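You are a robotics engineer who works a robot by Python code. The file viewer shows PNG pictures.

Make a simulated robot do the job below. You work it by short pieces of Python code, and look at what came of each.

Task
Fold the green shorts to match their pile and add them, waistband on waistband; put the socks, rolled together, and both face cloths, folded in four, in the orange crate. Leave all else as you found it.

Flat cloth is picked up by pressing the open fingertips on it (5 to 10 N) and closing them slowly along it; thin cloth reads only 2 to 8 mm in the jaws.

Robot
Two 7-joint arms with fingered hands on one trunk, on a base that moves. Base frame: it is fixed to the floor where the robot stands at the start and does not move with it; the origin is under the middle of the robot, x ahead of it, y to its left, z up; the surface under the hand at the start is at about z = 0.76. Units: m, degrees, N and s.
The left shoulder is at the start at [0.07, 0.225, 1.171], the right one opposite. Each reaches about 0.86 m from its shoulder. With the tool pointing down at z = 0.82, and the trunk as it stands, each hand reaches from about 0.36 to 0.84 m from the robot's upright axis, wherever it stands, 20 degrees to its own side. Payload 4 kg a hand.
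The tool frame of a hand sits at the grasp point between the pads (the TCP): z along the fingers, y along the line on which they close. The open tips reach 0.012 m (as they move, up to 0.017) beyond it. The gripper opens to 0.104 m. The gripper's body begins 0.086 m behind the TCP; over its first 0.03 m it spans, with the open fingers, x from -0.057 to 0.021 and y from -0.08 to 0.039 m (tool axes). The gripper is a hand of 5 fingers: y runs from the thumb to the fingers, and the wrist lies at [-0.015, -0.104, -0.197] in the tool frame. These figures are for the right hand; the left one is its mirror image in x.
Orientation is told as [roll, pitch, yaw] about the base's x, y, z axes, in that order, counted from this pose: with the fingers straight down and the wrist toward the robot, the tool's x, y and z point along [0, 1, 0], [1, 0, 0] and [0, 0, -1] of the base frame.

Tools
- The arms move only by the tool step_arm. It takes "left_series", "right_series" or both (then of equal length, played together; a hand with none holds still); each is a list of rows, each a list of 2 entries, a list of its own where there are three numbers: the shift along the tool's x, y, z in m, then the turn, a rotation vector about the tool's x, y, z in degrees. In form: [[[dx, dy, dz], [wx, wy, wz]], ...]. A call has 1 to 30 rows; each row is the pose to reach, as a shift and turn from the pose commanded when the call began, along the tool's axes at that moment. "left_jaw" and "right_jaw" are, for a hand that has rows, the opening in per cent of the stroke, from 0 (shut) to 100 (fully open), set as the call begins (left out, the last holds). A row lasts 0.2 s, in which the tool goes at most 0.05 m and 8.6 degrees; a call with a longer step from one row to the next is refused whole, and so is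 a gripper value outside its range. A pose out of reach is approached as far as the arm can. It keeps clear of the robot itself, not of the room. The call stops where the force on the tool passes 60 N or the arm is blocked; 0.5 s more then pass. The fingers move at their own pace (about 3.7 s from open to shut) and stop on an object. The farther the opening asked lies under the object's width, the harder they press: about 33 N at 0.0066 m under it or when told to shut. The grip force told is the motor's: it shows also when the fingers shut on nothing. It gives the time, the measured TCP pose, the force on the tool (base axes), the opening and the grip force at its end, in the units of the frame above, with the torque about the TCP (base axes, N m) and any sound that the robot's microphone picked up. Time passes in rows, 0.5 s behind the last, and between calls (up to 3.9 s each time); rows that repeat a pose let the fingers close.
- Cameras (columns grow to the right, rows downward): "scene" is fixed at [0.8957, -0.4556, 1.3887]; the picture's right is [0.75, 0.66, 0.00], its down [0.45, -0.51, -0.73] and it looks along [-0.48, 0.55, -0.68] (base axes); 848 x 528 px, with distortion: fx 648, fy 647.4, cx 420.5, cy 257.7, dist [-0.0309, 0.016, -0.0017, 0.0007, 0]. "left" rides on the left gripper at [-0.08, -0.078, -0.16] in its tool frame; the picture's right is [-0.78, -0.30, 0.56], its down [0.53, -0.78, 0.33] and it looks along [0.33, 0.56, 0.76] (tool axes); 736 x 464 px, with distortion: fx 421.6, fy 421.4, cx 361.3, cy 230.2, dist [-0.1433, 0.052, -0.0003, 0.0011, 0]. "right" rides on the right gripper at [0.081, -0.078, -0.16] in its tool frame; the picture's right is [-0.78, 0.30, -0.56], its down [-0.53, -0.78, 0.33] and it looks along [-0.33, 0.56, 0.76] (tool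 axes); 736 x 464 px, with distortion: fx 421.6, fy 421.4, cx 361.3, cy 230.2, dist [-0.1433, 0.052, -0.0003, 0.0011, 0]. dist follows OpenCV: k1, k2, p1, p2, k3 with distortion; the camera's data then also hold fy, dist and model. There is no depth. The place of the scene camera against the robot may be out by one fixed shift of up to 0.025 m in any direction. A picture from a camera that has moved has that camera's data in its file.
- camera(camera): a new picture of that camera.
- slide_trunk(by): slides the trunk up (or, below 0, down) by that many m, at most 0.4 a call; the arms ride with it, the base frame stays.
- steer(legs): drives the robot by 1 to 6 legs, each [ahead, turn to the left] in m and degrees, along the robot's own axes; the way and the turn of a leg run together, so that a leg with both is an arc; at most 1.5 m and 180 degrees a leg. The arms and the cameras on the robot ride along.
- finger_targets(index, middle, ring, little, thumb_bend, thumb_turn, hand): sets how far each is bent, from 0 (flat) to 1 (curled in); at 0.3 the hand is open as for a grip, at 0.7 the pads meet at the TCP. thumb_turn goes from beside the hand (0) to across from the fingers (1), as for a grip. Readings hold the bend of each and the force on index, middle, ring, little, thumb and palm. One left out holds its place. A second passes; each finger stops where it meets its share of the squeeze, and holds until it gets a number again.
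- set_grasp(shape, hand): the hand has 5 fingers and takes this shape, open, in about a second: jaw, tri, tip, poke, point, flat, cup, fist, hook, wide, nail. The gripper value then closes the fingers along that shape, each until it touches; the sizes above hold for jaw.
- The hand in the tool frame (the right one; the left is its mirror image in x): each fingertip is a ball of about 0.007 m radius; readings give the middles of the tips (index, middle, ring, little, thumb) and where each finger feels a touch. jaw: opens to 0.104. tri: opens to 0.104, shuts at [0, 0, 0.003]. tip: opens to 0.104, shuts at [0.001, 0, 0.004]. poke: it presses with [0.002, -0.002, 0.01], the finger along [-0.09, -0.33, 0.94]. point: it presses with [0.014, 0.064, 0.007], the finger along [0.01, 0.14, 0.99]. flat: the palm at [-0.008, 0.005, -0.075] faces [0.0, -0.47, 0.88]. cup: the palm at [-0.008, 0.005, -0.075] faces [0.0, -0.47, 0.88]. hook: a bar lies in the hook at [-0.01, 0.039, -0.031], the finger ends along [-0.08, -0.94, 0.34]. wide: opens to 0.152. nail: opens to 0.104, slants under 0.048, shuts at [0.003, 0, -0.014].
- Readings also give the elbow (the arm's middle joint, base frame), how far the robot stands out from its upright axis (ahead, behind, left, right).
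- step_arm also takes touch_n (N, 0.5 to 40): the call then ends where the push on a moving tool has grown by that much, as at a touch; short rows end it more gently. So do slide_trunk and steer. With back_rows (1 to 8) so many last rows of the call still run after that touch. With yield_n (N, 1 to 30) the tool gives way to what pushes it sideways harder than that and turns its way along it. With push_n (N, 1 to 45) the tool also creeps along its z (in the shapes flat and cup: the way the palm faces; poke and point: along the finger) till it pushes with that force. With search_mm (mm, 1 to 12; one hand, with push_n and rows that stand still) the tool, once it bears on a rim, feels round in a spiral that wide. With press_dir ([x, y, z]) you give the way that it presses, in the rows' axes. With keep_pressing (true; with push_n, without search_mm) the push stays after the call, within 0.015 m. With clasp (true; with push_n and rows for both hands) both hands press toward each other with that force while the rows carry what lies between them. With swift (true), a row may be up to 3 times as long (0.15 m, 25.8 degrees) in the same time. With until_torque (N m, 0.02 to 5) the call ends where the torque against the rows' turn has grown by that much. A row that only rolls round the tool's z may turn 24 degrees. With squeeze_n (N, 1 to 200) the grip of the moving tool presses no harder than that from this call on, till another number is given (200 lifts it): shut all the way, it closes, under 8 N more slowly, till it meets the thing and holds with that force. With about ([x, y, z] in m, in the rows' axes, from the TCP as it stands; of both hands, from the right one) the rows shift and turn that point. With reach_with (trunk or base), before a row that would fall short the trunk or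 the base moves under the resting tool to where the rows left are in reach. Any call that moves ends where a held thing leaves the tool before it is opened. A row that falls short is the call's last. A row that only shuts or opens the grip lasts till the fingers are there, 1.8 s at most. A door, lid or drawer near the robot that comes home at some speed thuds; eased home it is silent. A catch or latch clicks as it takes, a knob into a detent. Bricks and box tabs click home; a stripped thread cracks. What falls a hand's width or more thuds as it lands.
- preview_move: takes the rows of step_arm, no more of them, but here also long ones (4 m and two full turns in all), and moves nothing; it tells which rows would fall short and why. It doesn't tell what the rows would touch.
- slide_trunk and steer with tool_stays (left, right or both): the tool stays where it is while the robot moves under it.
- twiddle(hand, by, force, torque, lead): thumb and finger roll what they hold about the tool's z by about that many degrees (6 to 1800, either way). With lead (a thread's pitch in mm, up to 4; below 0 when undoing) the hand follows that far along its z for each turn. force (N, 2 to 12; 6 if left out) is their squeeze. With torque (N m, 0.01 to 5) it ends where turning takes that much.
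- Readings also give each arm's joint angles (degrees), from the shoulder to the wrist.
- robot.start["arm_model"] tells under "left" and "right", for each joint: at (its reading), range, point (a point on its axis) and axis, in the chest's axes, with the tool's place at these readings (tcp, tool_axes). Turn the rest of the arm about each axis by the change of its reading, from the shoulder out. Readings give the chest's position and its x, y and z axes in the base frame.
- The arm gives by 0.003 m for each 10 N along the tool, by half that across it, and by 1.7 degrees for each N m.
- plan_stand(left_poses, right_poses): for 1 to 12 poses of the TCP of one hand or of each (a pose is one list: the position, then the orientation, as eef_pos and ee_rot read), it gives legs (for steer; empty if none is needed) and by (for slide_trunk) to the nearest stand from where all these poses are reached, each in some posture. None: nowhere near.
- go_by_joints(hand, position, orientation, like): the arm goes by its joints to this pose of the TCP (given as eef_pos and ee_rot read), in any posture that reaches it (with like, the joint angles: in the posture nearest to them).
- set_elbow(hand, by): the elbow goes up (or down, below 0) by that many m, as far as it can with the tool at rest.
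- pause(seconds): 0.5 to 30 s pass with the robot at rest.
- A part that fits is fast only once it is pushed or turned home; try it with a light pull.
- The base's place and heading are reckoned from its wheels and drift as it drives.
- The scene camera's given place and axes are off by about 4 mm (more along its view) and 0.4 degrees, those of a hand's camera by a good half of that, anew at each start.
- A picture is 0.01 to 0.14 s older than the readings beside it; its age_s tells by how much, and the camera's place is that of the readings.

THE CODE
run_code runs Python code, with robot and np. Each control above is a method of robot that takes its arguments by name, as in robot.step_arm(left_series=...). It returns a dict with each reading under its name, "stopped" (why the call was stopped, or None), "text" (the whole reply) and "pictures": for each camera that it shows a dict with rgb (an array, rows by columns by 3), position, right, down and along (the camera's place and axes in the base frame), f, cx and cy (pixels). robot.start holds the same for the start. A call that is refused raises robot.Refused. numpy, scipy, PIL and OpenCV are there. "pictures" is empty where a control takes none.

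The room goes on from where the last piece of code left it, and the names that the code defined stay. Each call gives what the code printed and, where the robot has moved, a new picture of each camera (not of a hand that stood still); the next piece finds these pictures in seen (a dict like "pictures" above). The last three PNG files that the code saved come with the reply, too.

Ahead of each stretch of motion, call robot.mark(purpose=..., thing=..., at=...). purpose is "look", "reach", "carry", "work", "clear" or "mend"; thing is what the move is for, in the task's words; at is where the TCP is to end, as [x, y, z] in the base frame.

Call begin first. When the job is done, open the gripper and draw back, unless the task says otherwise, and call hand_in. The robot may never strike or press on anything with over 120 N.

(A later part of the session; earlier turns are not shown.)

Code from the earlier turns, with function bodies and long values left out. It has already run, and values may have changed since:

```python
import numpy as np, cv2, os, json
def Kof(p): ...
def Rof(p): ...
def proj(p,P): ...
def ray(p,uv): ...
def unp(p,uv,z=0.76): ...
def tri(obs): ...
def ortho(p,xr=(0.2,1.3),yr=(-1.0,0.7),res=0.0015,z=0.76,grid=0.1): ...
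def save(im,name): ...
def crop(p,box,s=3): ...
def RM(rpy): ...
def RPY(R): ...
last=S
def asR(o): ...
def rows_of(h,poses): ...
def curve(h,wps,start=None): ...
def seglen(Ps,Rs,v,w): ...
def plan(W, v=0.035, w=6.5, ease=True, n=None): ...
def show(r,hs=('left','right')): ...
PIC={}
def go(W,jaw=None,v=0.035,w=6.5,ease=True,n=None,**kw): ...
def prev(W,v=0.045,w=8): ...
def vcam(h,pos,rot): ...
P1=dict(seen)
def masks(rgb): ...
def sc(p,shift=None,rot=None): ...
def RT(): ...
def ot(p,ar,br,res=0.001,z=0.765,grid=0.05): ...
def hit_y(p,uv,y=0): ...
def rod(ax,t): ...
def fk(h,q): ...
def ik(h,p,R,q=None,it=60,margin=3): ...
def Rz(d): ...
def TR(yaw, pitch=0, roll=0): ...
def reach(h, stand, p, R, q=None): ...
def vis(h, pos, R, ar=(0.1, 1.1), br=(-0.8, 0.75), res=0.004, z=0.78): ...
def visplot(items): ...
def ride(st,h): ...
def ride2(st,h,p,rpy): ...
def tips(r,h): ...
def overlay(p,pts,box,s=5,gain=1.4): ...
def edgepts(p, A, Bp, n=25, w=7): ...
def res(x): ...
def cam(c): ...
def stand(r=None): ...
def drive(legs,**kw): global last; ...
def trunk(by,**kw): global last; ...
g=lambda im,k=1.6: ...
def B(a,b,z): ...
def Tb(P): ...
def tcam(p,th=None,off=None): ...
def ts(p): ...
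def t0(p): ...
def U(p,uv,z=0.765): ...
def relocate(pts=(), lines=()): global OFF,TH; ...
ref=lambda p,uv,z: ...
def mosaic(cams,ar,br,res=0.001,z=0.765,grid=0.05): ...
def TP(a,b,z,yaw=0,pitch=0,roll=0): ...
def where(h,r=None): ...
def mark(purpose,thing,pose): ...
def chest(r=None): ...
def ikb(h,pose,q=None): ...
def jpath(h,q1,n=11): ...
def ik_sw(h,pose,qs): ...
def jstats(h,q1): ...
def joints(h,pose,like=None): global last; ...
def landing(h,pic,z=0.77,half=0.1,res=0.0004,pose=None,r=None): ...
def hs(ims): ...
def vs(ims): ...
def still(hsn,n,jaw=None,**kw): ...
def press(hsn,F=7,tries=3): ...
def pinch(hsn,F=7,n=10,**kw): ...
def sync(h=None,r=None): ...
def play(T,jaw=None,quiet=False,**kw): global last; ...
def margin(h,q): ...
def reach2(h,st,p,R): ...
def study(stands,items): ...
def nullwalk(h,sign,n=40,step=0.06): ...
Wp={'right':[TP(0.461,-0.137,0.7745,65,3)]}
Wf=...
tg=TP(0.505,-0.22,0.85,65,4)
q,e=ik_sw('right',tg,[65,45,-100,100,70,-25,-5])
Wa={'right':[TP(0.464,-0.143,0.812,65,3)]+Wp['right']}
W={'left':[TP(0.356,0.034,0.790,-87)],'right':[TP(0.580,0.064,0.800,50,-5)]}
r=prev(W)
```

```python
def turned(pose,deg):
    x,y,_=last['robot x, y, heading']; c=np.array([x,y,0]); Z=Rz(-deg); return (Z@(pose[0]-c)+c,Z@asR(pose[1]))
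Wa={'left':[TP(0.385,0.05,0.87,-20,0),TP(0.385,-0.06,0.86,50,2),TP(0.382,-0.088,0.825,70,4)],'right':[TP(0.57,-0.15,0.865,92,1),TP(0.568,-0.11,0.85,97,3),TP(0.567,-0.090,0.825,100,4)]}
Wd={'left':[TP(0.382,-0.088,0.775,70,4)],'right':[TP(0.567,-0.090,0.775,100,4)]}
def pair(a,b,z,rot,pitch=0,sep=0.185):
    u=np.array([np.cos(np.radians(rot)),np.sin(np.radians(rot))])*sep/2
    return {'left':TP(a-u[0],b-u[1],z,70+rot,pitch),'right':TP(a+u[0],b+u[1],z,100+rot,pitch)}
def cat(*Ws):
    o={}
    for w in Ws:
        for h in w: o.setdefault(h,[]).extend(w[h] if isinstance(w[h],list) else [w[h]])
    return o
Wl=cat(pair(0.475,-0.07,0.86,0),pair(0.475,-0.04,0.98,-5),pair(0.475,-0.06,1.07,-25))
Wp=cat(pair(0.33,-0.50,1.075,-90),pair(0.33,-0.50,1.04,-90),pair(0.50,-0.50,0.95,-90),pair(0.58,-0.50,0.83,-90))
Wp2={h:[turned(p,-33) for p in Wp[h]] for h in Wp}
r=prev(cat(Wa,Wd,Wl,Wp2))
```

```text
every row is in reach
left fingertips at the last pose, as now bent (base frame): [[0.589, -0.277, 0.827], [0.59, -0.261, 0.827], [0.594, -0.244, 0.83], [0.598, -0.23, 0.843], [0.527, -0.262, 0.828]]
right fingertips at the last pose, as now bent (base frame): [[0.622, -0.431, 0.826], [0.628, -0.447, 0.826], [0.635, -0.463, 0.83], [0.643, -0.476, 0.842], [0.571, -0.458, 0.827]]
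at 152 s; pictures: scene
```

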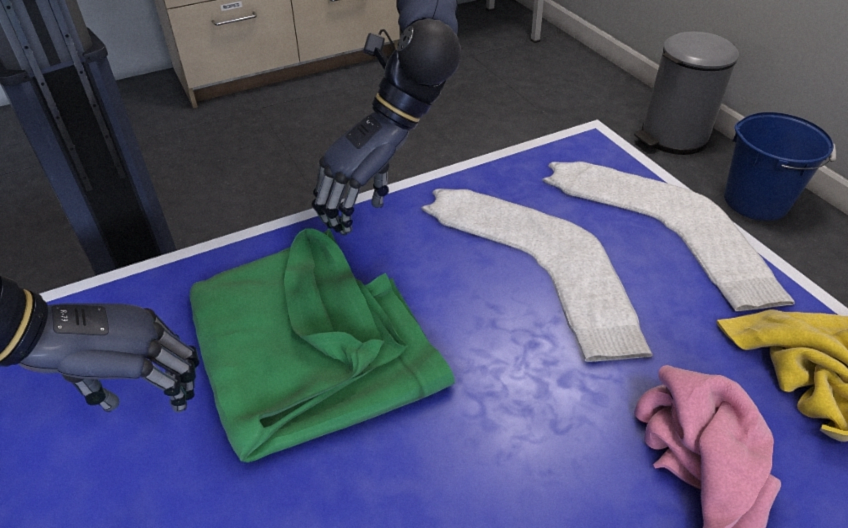

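```python
mark('reach','green shorts',Wd['right'][0])
go(Wa,jaw={'left':60,'right':60},w=8)
save(hs([landing('left',cam('left'),0.778),landing('right',cam('right'),0.778)]),'o1')
```

```text
left [ 0.3807 -0.0884  0.8252] [-0.3 -3.8 69.8] F [1.1, 1.6, -0.3] gap 0.0629 q [58.4, 0.2, -104.5, 89.6, 40.3, -114.6, 154.0]
right [ 0.5668 -0.0897  0.8255] [-0.1 -4.1 99.8] F [0.3, -0.9, -0.3] gap 0.0613 q [57.6, 18.6, -75.1, 53.7, 103.1, -55.4, -71.7]
t 157.9 stopped None
at 158 s; pictures: scene, right, left, o1.png
```

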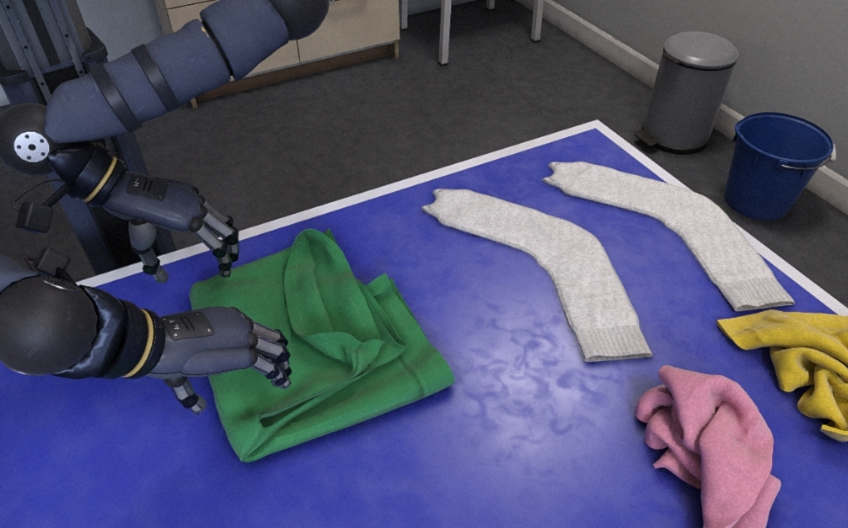

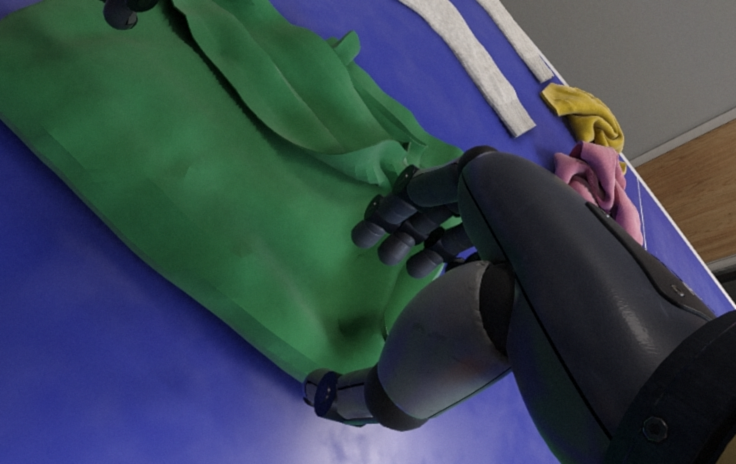

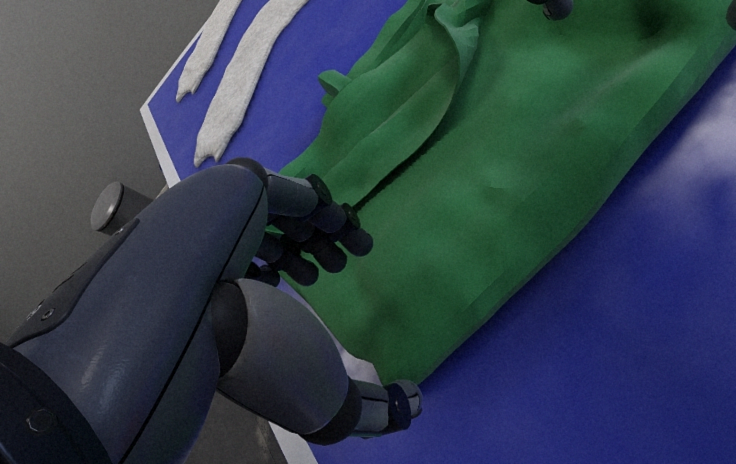

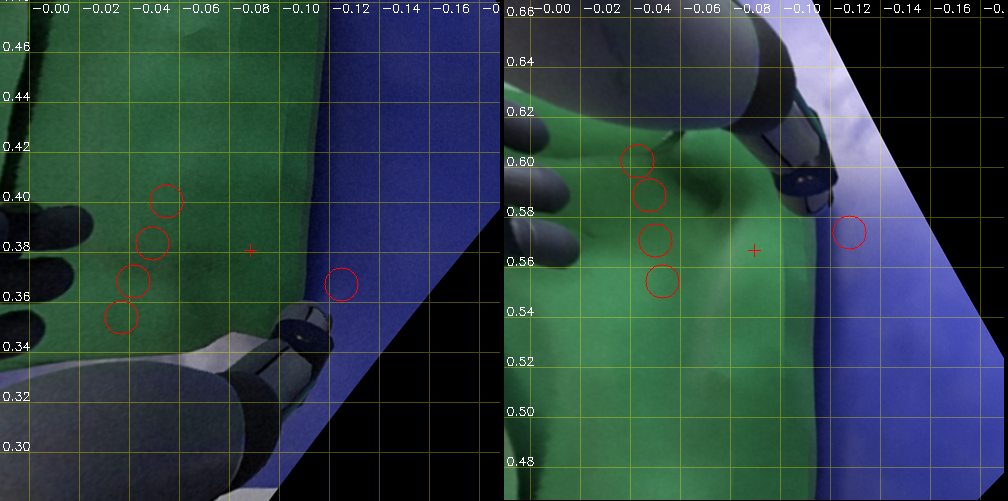

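```python
Wd={'left':[TP(0.387,-0.083,0.7765,69,4)],'right':[TP(0.567,-0.085,0.7765,100,4)]}
go(Wd,jaw={'left':66,'right':66},n=5)
if press(['left','right'],7):
    pinch(['left','right'],7)
    QL,QR=cam('left'),cam('right')
    mark('carry','green shorts',TP(0.58,-0.59,0.83))
    go({'left':[TP(0.387,-0.07,0.835,68,2)],'right':[TP(0.568,-0.072,0.835,100,2)]},n=5)
    save(hs([g(crop(QL,(270,200,520,460),3)),g(crop(QR,(200,200,450,460),3))]),'c1')
    save(g(crop(cam('scene'),(120,200,480,500),3),1.3),'c2')
```

```text
left [ 0.3872 -0.0832  0.7772] [ 0.3 -4.2 68.8] F [-0.3, 1.2, 2.2] gap 0.0689 q [54.8, -0.9, -107.2, 81.5, 36.4, -108.1, 151.2]
right [ 0.5675 -0.0859  0.777 ] [  0.   -4.3 100.2] F [1.0, 0.2, 2.0] gap 0.0675 q [54.3, 12.0, -72.4, 40.3, 104.3, -55.5, -82.2]
t 159.6 stopped None
press [6.6, 6.5] [0.7749, 0.7756]
left [ 0.3878 -0.0816  0.7759] [ 0.  -4.7 68.9] F [2.8, 2.0, 7.5] gap 0.0216 q [54.6, -1.0, -107.4, 80.9, 35.9, -108.1, 151.3]
right [ 0.5656 -0.0842  0.7776] [  0.   -4.3 100.5] F [-0.2, 0.6, 7.0] gap 0.0046 q [54.2, 11.7, -72.2, 40.1, 104.1, -55.8, -82.4]
t 168.3 stopped None
left (array([ 0.3878, -0.0816,  0.7759]), array([ 0. , -4.7, 68.9])) [[-0.0062, 0.0305, 0.0038], [0.011, 0.0293, 0.0022], [0.0278, 0.0253, -0.0004], [0.0425, 0.0371, -0.0108], [-0.0017, 0.0134, -0.0032]]
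right (array([ 0.5656, -0.0842,  0.7776]), array([  0. ,  -4.3, 100.5])) [[0.0018, 0.0115, 0.0028], [-0.011, 0.008, 0.0033], [-0.0277, 0.0038, -0.0012], [-0.0419, 0.0067, -0.0113], [0.002, -0.0062, 0.0021]]
left [ 0.3873 -0.0702  0.8358] [ 0.2 -1.6 68.1] F [2.7, 1.1, -0.9] gap 0.0213 q [59.9, 4.8, -102.4, 94.1, 40.4, -113.4, 150.7]
right [ 0.5693 -0.073   0.8346] [ 0.1 -1.7 99.6] F [-3.5, 0.2, -0.9] gap 0.0041 q [59.0, 15.7, -74.5, 52.8, 98.7, -56.9, -67.2]
t 169.8 stopped None
at 171 s; pictures: scene, right, left, c1.png, c2.png
```

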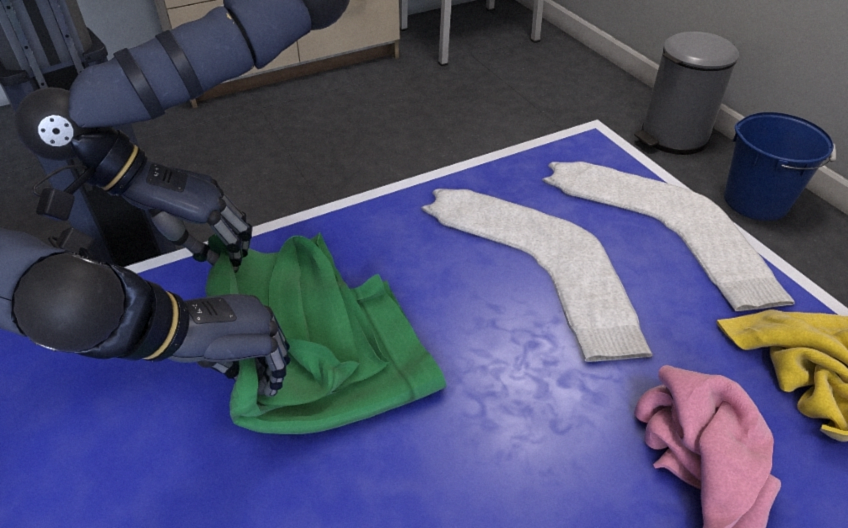

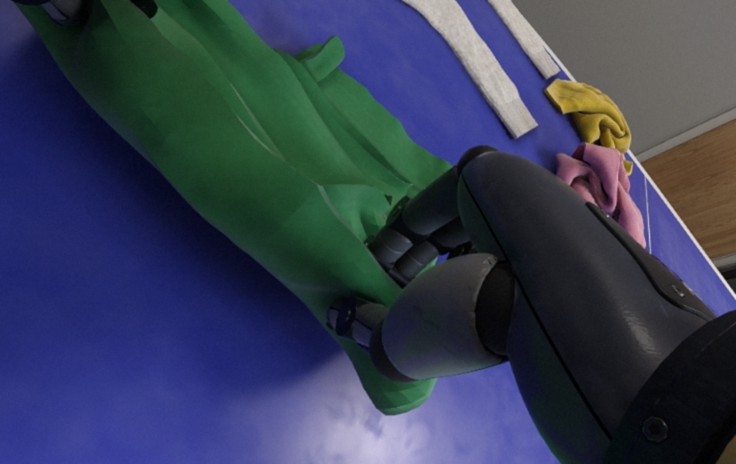

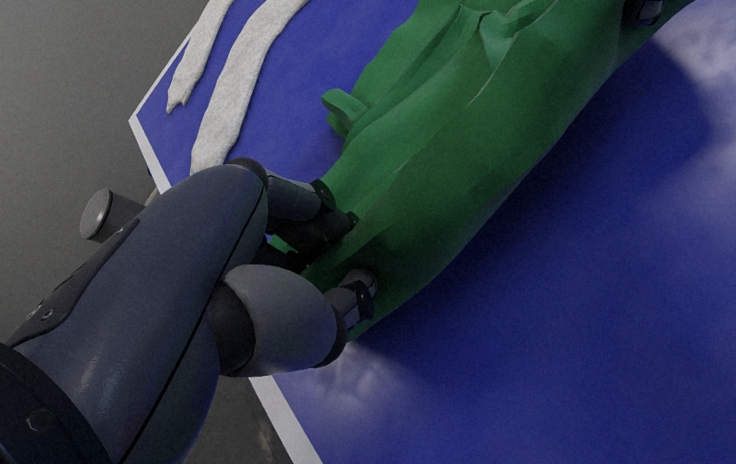

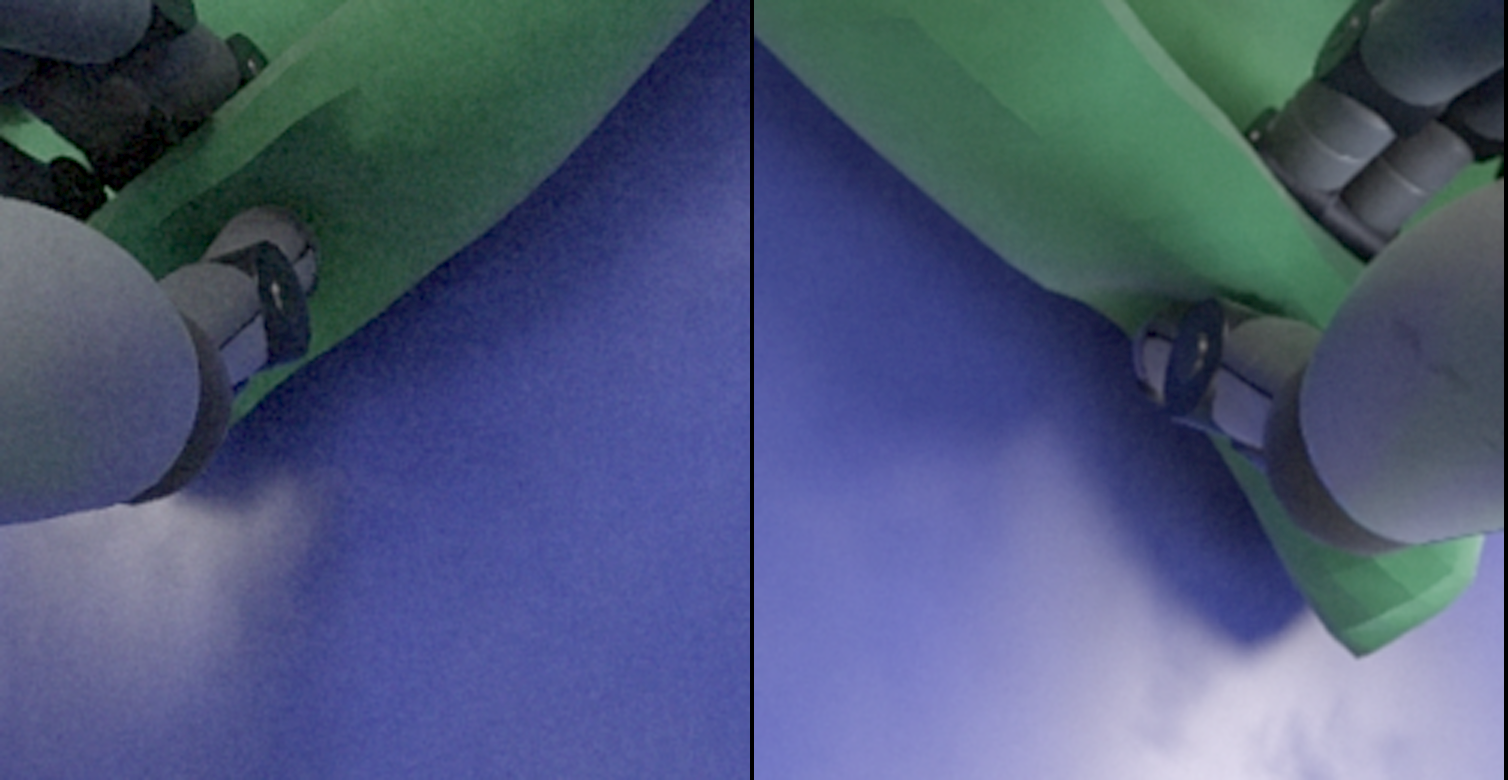

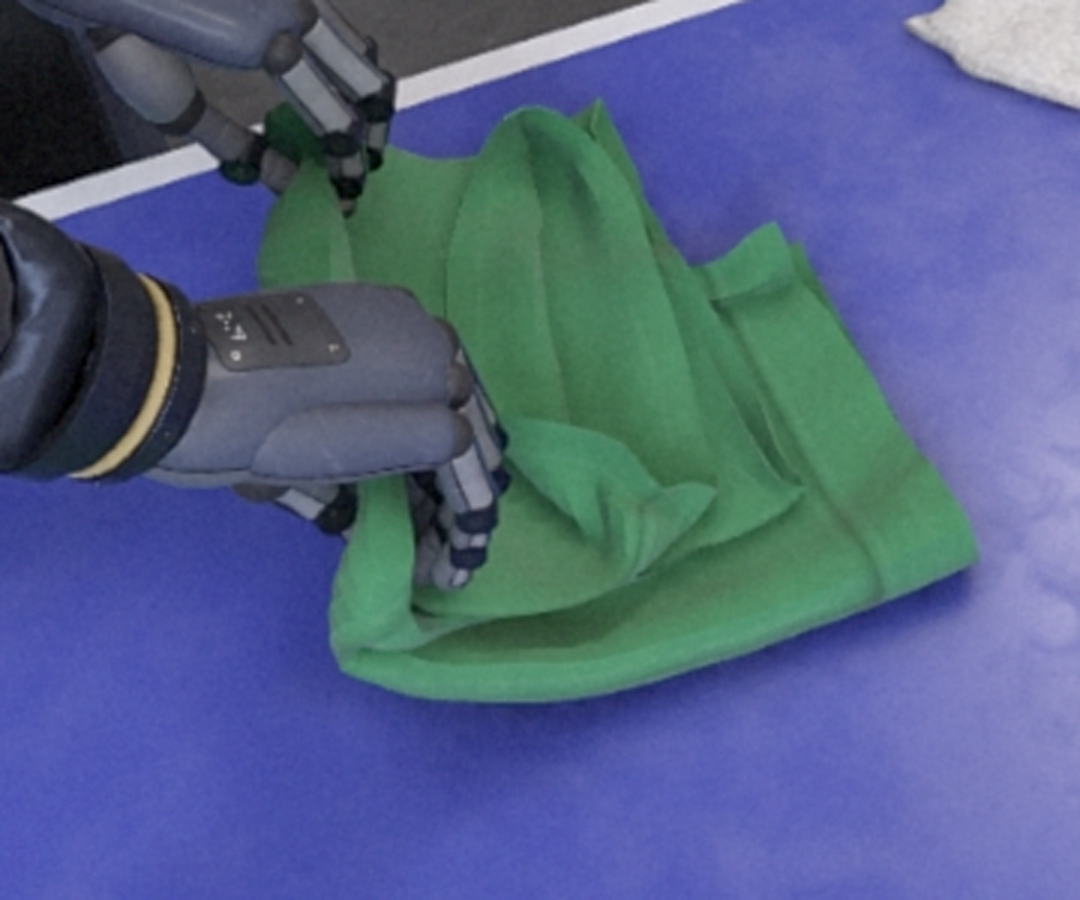

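```python
def pair(a,b,z,rot,pitch=0,sep=0.179):
    u=np.array([np.cos(np.radians(rot)),np.sin(np.radians(rot))])*sep/2
    return {'left':TP(a-u[0],b-u[1],z,68+rot,pitch),'right':TP(a+u[0],b+u[1],z,100+rot,pitch)}
Wl=cat(pair(0.478,-0.045,0.92,-4),pair(0.478,-0.035,1.01,-14),pair(0.478,-0.06,1.075,-35))
r=prev(Wl)
if 'fall short' not in r['text']: go(Wl,v=0.025,w=5)
```

```text
every row is in reach
left fingertips at the last pose, as now bent (base frame): [[0.405, -0.155, 1.07], [0.4, -0.139, 1.071], [0.393, -0.123, 1.074], [0.404, -0.106, 1.085], [0.387, -0.155, 1.079]]
right fingertips at the last pose, as now bent (base frame): [[0.482, -0.295, 1.073], [0.488, -0.308, 1.072], [0.495, -0.323, 1.077], [0.508, -0.331, 1.088], [0.468, -0.308, 1.074]]
left [ 0.4048 -0.0077  1.0748] [ 0.   0.2 32.8] F [0.1, 0.0, -1.7] gap 0.0211 q [106.0, 25.2, -104.7, 127.0, 66.1, -95.3, 123.4]
right [ 0.5524 -0.1115  1.0754] [ 0.3  0.1 65.1] F [0.9, -0.6, -1.2] gap 0.0041 q [81.1, 36.5, -77.2, 97.2, 80.3, -61.5, 6.2]
t 175.4 stopped None
at 176 s; pictures: scene, right, left
```

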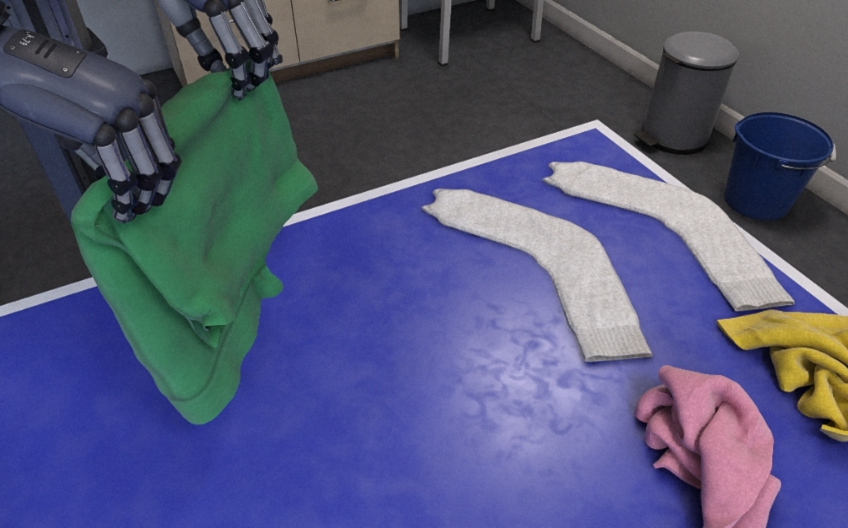

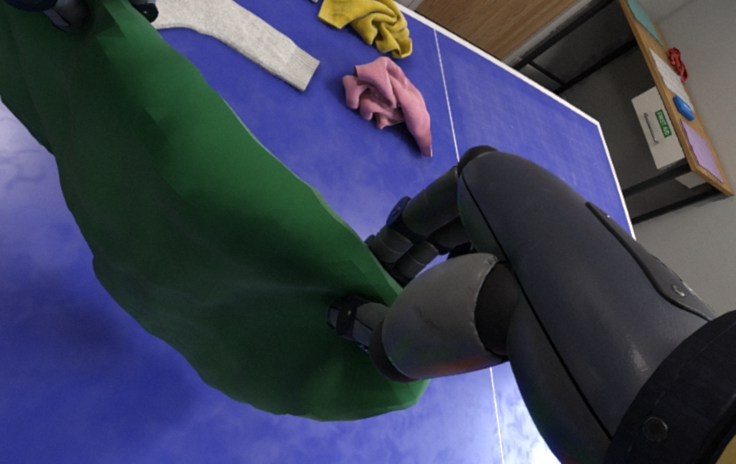

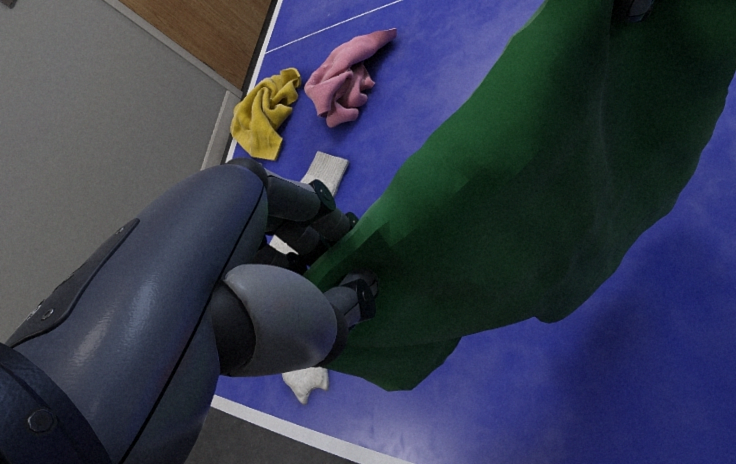

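```python
P12=dict(seen)
for z in (0.82,0.84): print(unp(ts(P12['scene']),[(200,422),(283,290)],z))
mark('carry','green shorts',TP(0.58,-0.595,0.83))
drive([[0,-33]]); print(where('left'),where('right'))
P13={'left':cam('left'),'right':cam('right')}
W=cat(pair(0.35,-0.505,1.075,-90))
r=prev(W)
if 'fall short' not in r['text']: go(W,v=0.022,w=3.5)
```

```text
[[ 0.5913 -0.1324  0.82  ]
 [ 0.4553 -0.0002  0.82  ]]
[[ 0.6061 -0.131   0.84  ]
 [ 0.4749 -0.0035  0.84  ]]
stand (np.float64(-0.0109), np.float64(-0.1627), np.float64(-21.78), 0.099) dt 3.9 stopped None
(array([ 0.4234, -0.258 ,  1.074 ]), array([-0. ,  0.2,  0.4])) (array([ 0.4919, -0.4247,  1.0751]), array([ 0. , -0.1, 32.2]))
every row is in reach
left fingertips at the last pose, as now bent (base frame): [[0.194, -0.541, 1.071], [0.205, -0.526, 1.072], [0.213, -0.513, 1.075], [0.233, -0.512, 1.086], [0.183, -0.528, 1.079]]
right fingertips at the last pose, as now bent (base frame): [[0.125, -0.683, 1.072], [0.117, -0.695, 1.072], [0.108, -0.71, 1.077], [0.11, -0.725, 1.088], [0.107, -0.679, 1.074]]
left [ 0.3496 -0.4158  1.0747] [  0.1   0.2 -22. ] F [1.1, 0.7, -0.3] gap 0.0208 q [103.8, 0.8, -100.5, 109.5, 64.7, -87.9, 110.8]
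right [ 0.3495 -0.5947  1.0752] [-0.3  0.1  9.9] F [1.5, -0.6, 1.1] gap 0.0038 q [76.4, 73.6, -73.7, 118.9, 78.6, -58.8, 15.5]
t 184.8 stopped None
at 185 s; pictures: scene, right, left
```

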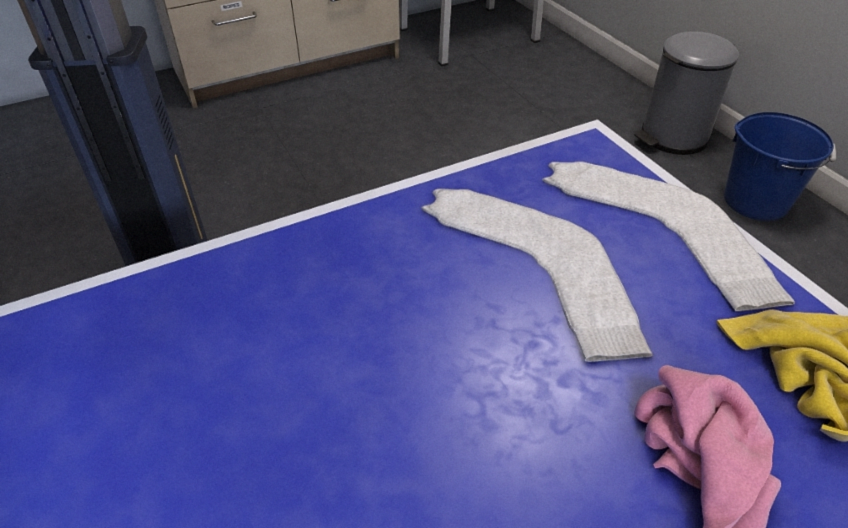

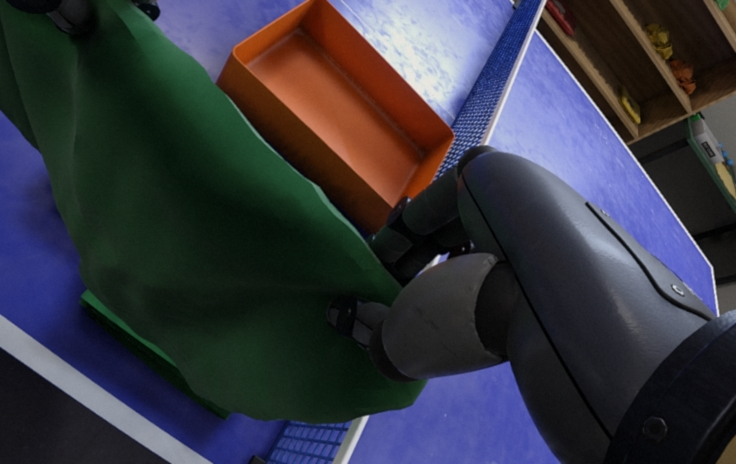

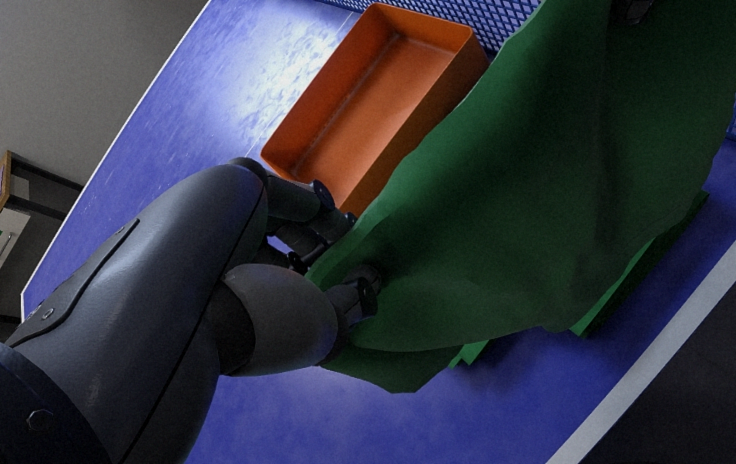

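```python
P14=dict(seen)
save(hs([g(crop(P14['right'],(20,200,380,464),2),2.0),g(crop(P14['left'],(400,120,736,400),2),2.2)]),'c1')
print('pile waist left',U(P14['right'],(81,299),0.7836),U(P14['left'],(569,329),0.7836))
print('pile waist right bottom',U(P14['right'],(226,418),0.762),U(P14['left'],(709,194),0.762))
print('rim',U(P14['right'],[(233,49),(454,134)],0.837),U(P14['left'],[(262,153),(373,4),(472,27)],0.837))
print('rim ref',unp(t0(P1['right']),[(165,261),(66,86),(282,42),(360,165)],0.837))
print('edge',U(P14['right'],edgepts(P14['right'],(3,317),(205,458),5,4),0.76)[:,0],U(P14['left'],edgepts(P14['left'],(548,460),(733,242),5,4),0.76)[:,0])
```

```text
pile waist left [[ 0.3274 -0.471   0.7836]] [[ 0.336  -0.4672  0.7836]]
pile waist right bottom [[ 0.3226 -0.6592  0.762 ]] [[ 0.317  -0.6584  0.762 ]]
rim [[ 0.6464 -0.3843  0.837 ]
 [ 0.867  -0.6994  0.837 ]] [[ 0.8562 -0.389   0.837 ]
 [ 0.8585 -0.697   0.837 ]
 [ 0.6434 -0.7038  0.837 ]]
rim ref [[ 0.6369 -0.3943  0.837 ]
 [ 0.8567 -0.3972  0.837 ]
 [ 0.8579 -0.7075  0.837 ]
 [ 0.6345 -0.7062  0.837 ]]
edge [0.2783 0.2785 0.2786 0.2791 0.2791] [0.2742 0.2745 0.2749 0.2751 0.2734]
at 185 s; pictures: c1.png
```

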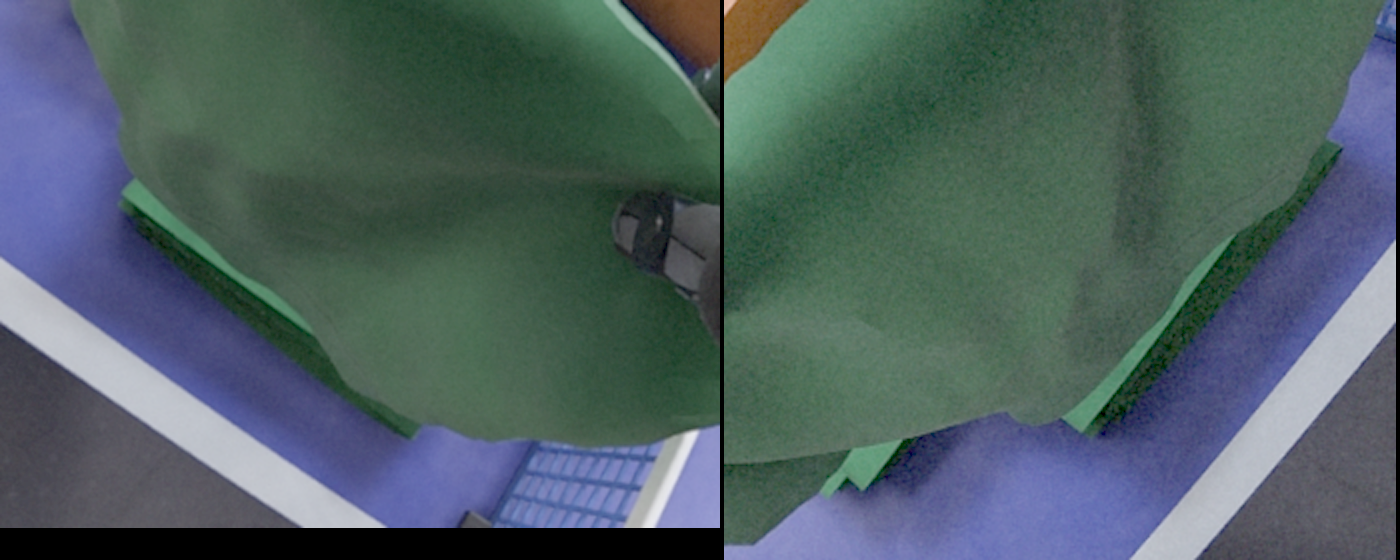

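```python
print(U(P14['left'],[(550,333),(600,290),(655,235),(700,192)],0.835), U(P14['right'],[(80,272),(130,325),(195,392),(235,412)],0.835))
W=cat(pair(0.318,-0.507,1.052,-90),pair(0.335,-0.507,1.018,-90),pair(0.415,-0.507,0.935,-90,-4))
r=prev(W)
if 'fall short' not in r['text']:
    go(W,v=0.018,w=3.5)
    save(hs([g(ot(cam('left'),(0.25,0.6),(-0.72,-0.3),0.0007,0.795),1.8),g(ot(cam('right'),(0.25,0.6),(-0.72,-0.3),0.0007,0.795),1.8)]),'o1')
```

```text
[[ 0.3362 -0.4534  0.835 ]
 [ 0.3267 -0.5098  0.835 ]
 [ 0.3197 -0.5753  0.835 ]
 [ 0.3127 -0.6262  0.835 ]] [[ 0.336  -0.461   0.835 ]
 [ 0.3275 -0.5218  0.835 ]
 [ 0.3155 -0.6021  0.835 ]
 [ 0.3215 -0.6429  0.835 ]]
every row is in reach
left fingertips at the last pose, as now bent (base frame): [[0.254, -0.566, 0.93], [0.265, -0.552, 0.931], [0.273, -0.539, 0.934], [0.294, -0.538, 0.944], [0.244, -0.555, 0.939]]
right fingertips at the last pose, as now bent (base frame): [[0.185, -0.708, 0.93], [0.178, -0.719, 0.931], [0.169, -0.734, 0.936], [0.172, -0.75, 0.947], [0.168, -0.703, 0.934]]
left [ 0.4149 -0.4176  0.9353] [ -0.2   3.6 -22.1] F [-0.8, 0.5, 0.9] gap 0.0208 q [82.9, 5.5, -105.5, 96.5, 46.7, -78.7, 100.7]
right [ 0.4153 -0.5954  0.935 ] [0.1 3.8 9.9] F [0.4, -1.4, 0.3] gap 0.0038 q [67.1, 57.9, -82.6, 99.6, 68.3, -47.6, 14.2]
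t 188.6 stopped None
at 189 s; pictures: scene, right, left, o1.png
```

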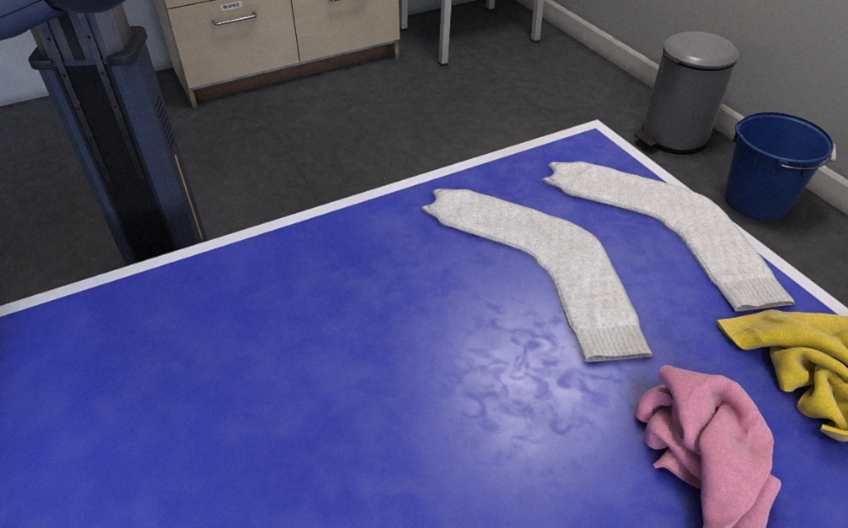

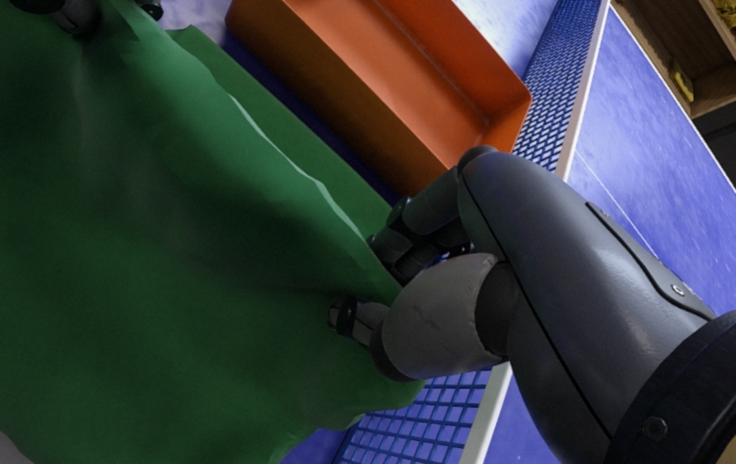

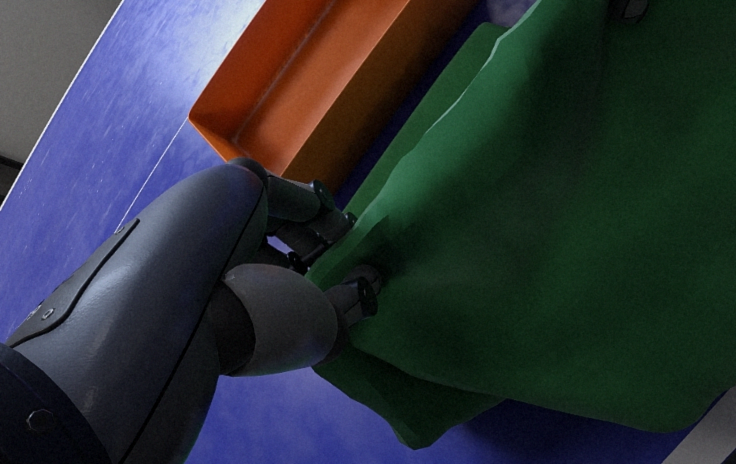

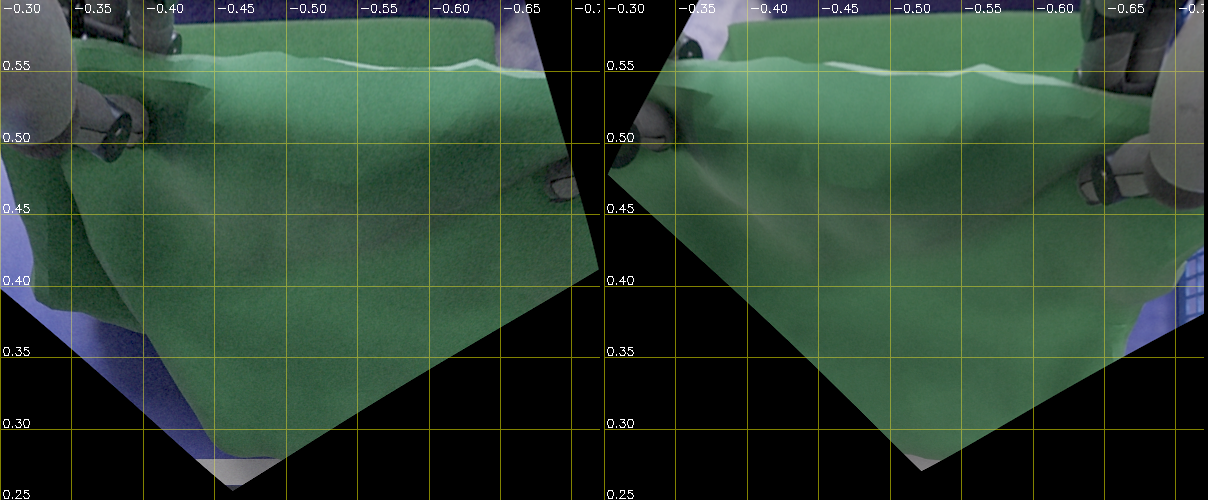

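```python
W=cat(pair(0.495,-0.508,0.875,-90,-8),pair(0.562,-0.508,0.835,-90,-12))
r=prev(W)
if 'fall short' not in r['text']:
    go(W,v=0.016,w=3.5)
    save(hs([g(ot(cam('left'),(0.4,0.7),(-0.72,-0.3),0.0007,0.81),1.8),g(ot(cam('right'),(0.4,0.7),(-0.72,-0.3),0.0007,0.81),1.8)]),'o1')
```

```text
every row is in reach
left fingertips at the last pose, as now bent (base frame): [[0.39, -0.619, 0.825], [0.401, -0.604, 0.826], [0.41, -0.592, 0.83], [0.432, -0.592, 0.837], [0.38, -0.608, 0.836]]
right fingertips at the last pose, as now bent (base frame): [[0.321, -0.762, 0.828], [0.313, -0.773, 0.829], [0.306, -0.788, 0.836], [0.31, -0.804, 0.845], [0.304, -0.757, 0.834]]
left [ 0.5622 -0.4182  0.835 ] [  0.3  12.2 -22.2] F [-1.4, 0.3, 0.8] gap 0.0208 q [73.1, 0.8, -104.9, 51.8, 61.1, -55.2, 65.2]
right [ 0.5606 -0.5962  0.8353] [-0.1 11.8 10.2] F [0.0, 0.3, 0.0] gap 0.0038 q [66.1, 19.3, -80.0, 38.1, 81.3, -49.0, -15.9]
t 192.2 stopped None
at 192 s; pictures: scene, right, left, o1.png
```

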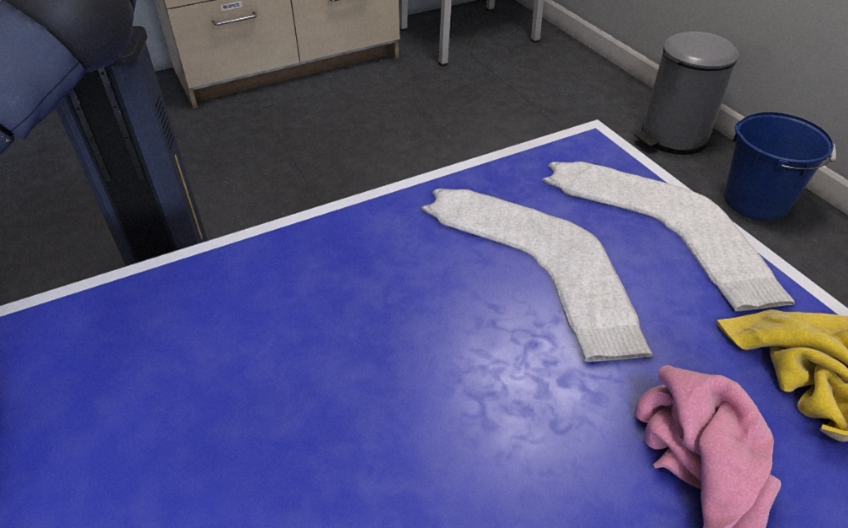

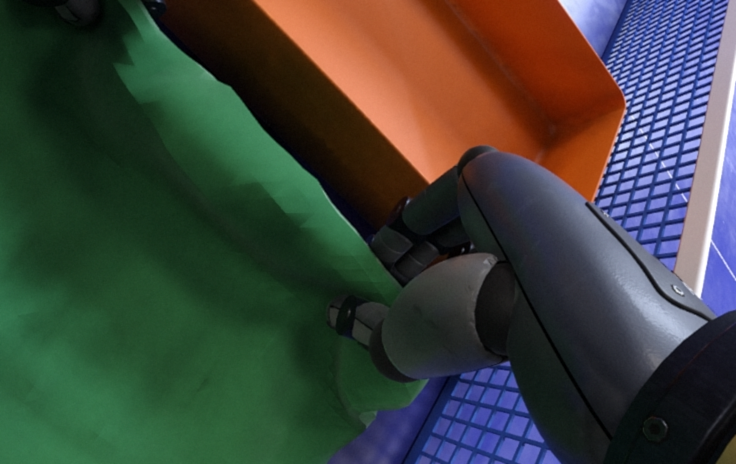

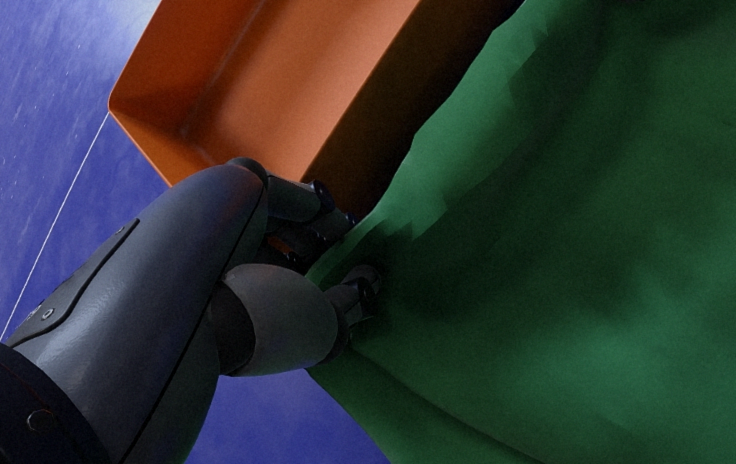

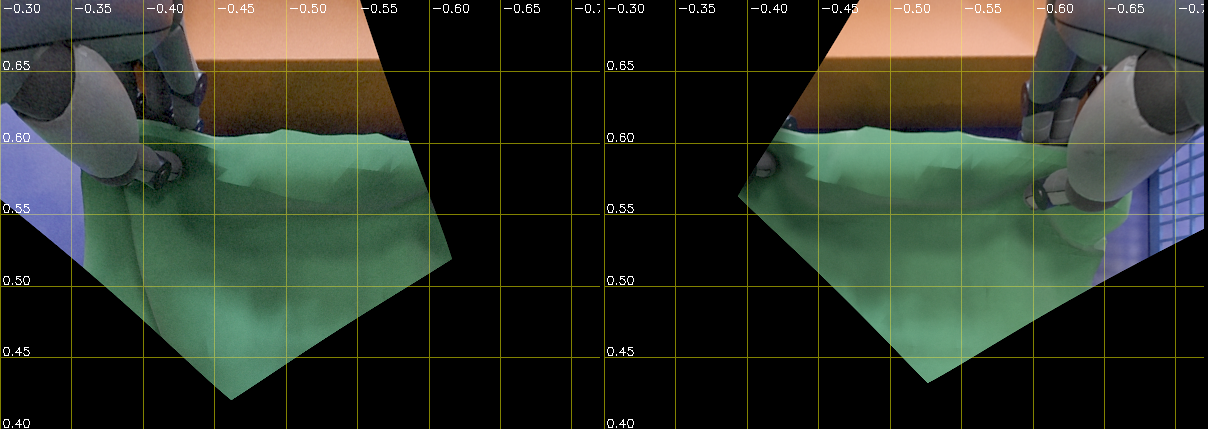

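```python
go(cat(pair(0.565,-0.511,0.822,-90,-12)),n=2,ease=False)
mark('clear','green shorts',TP(0.33,-0.56,1.0))
still(['left','right'],5,jaw={'left':58,'right':52})
W={'left':[TP(0.568,-0.42,0.88,-22,-10),TP(0.45,-0.36,0.97,-25,-3),TP(0.35,-0.33,1.0,-28,0)],'right':[TP(0.568,-0.60,0.88,10,-10),TP(0.45,-0.59,0.97,8,-3),TP(0.33,-0.57,1.0,5,0)]}
r=prev(W)
if 'fall short' not in r['text']:
    go(W,v=0.035)
    save(hs([g(ot(cam('left'),(0.25,0.7),(-0.72,-0.28),0.0007,0.80),1.6),g(ot(cam('right'),(0.25,0.7),(-0.72,-0.28),0.0007,0.80),1.6)]),'o1')
```

```text
left [ 0.5645 -0.421   0.8226] [ -0.3  12.2 -21.7] F [0.8, -0.6, 1.5] gap 0.0208 q [71.4, -0.7, -104.6, 48.0, 61.0, -53.6, 64.0]
right [ 0.5657 -0.5995  0.8222] [ 0.3 12.2  9.9] F [0.2, -0.7, 0.4] gap 0.0038 q [65.5, 14.8, -78.1, 28.8, 83.5, -48.6, -22.2]
t 193.1 stopped None
left [ 0.5645 -0.4213  0.8219] [ -0.2  12.2 -21.7] F [0.7, -0.2, 0.8] gap 0.0605 q [71.3, -0.8, -104.6, 47.8, 61.0, -53.5, 63.9]
right [ 0.5657 -0.6005  0.8217] [ 0.2 12.1  9.7] F [-1.3, -2.1, 0.9] gap 0.054 q [65.5, 14.9, -78.1, 28.9, 83.4, -48.4, -21.9]
t 195.4 stopped None
every row is in reach
left fingertips at the last pose, as now bent (base frame): [[0.227, -0.468, 0.995], [0.241, -0.457, 0.995], [0.252, -0.446, 0.999], [0.266, -0.438, 1.011], [0.183, -0.407, 0.996]]
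right fingertips at the last pose, as now bent (base frame): [[0.137, -0.658, 0.997], [0.132, -0.675, 0.997], [0.128, -0.691, 1.001], [0.126, -0.705, 1.013], [0.069, -0.645, 0.998]]
left [ 0.3501 -0.3294  0.9997] [ -0.2  -0.1 -27.9] F [0.8, -0.3, -0.4] gap 0.0605 q [89.7, 15.5, -104.9, 126.8, 45.1, -89.8, 109.7]
right [ 0.3303 -0.5712  1.0003] [0.1 0.3 5.3] F [0.4, -2.0, 1.5] gap 0.054 q [69.3, 74.4, -81.3, 124.6, 61.2, -51.0, 30.9]
t 198.4 stopped None
at 198 s; pictures: scene, right, left, o1.png
```

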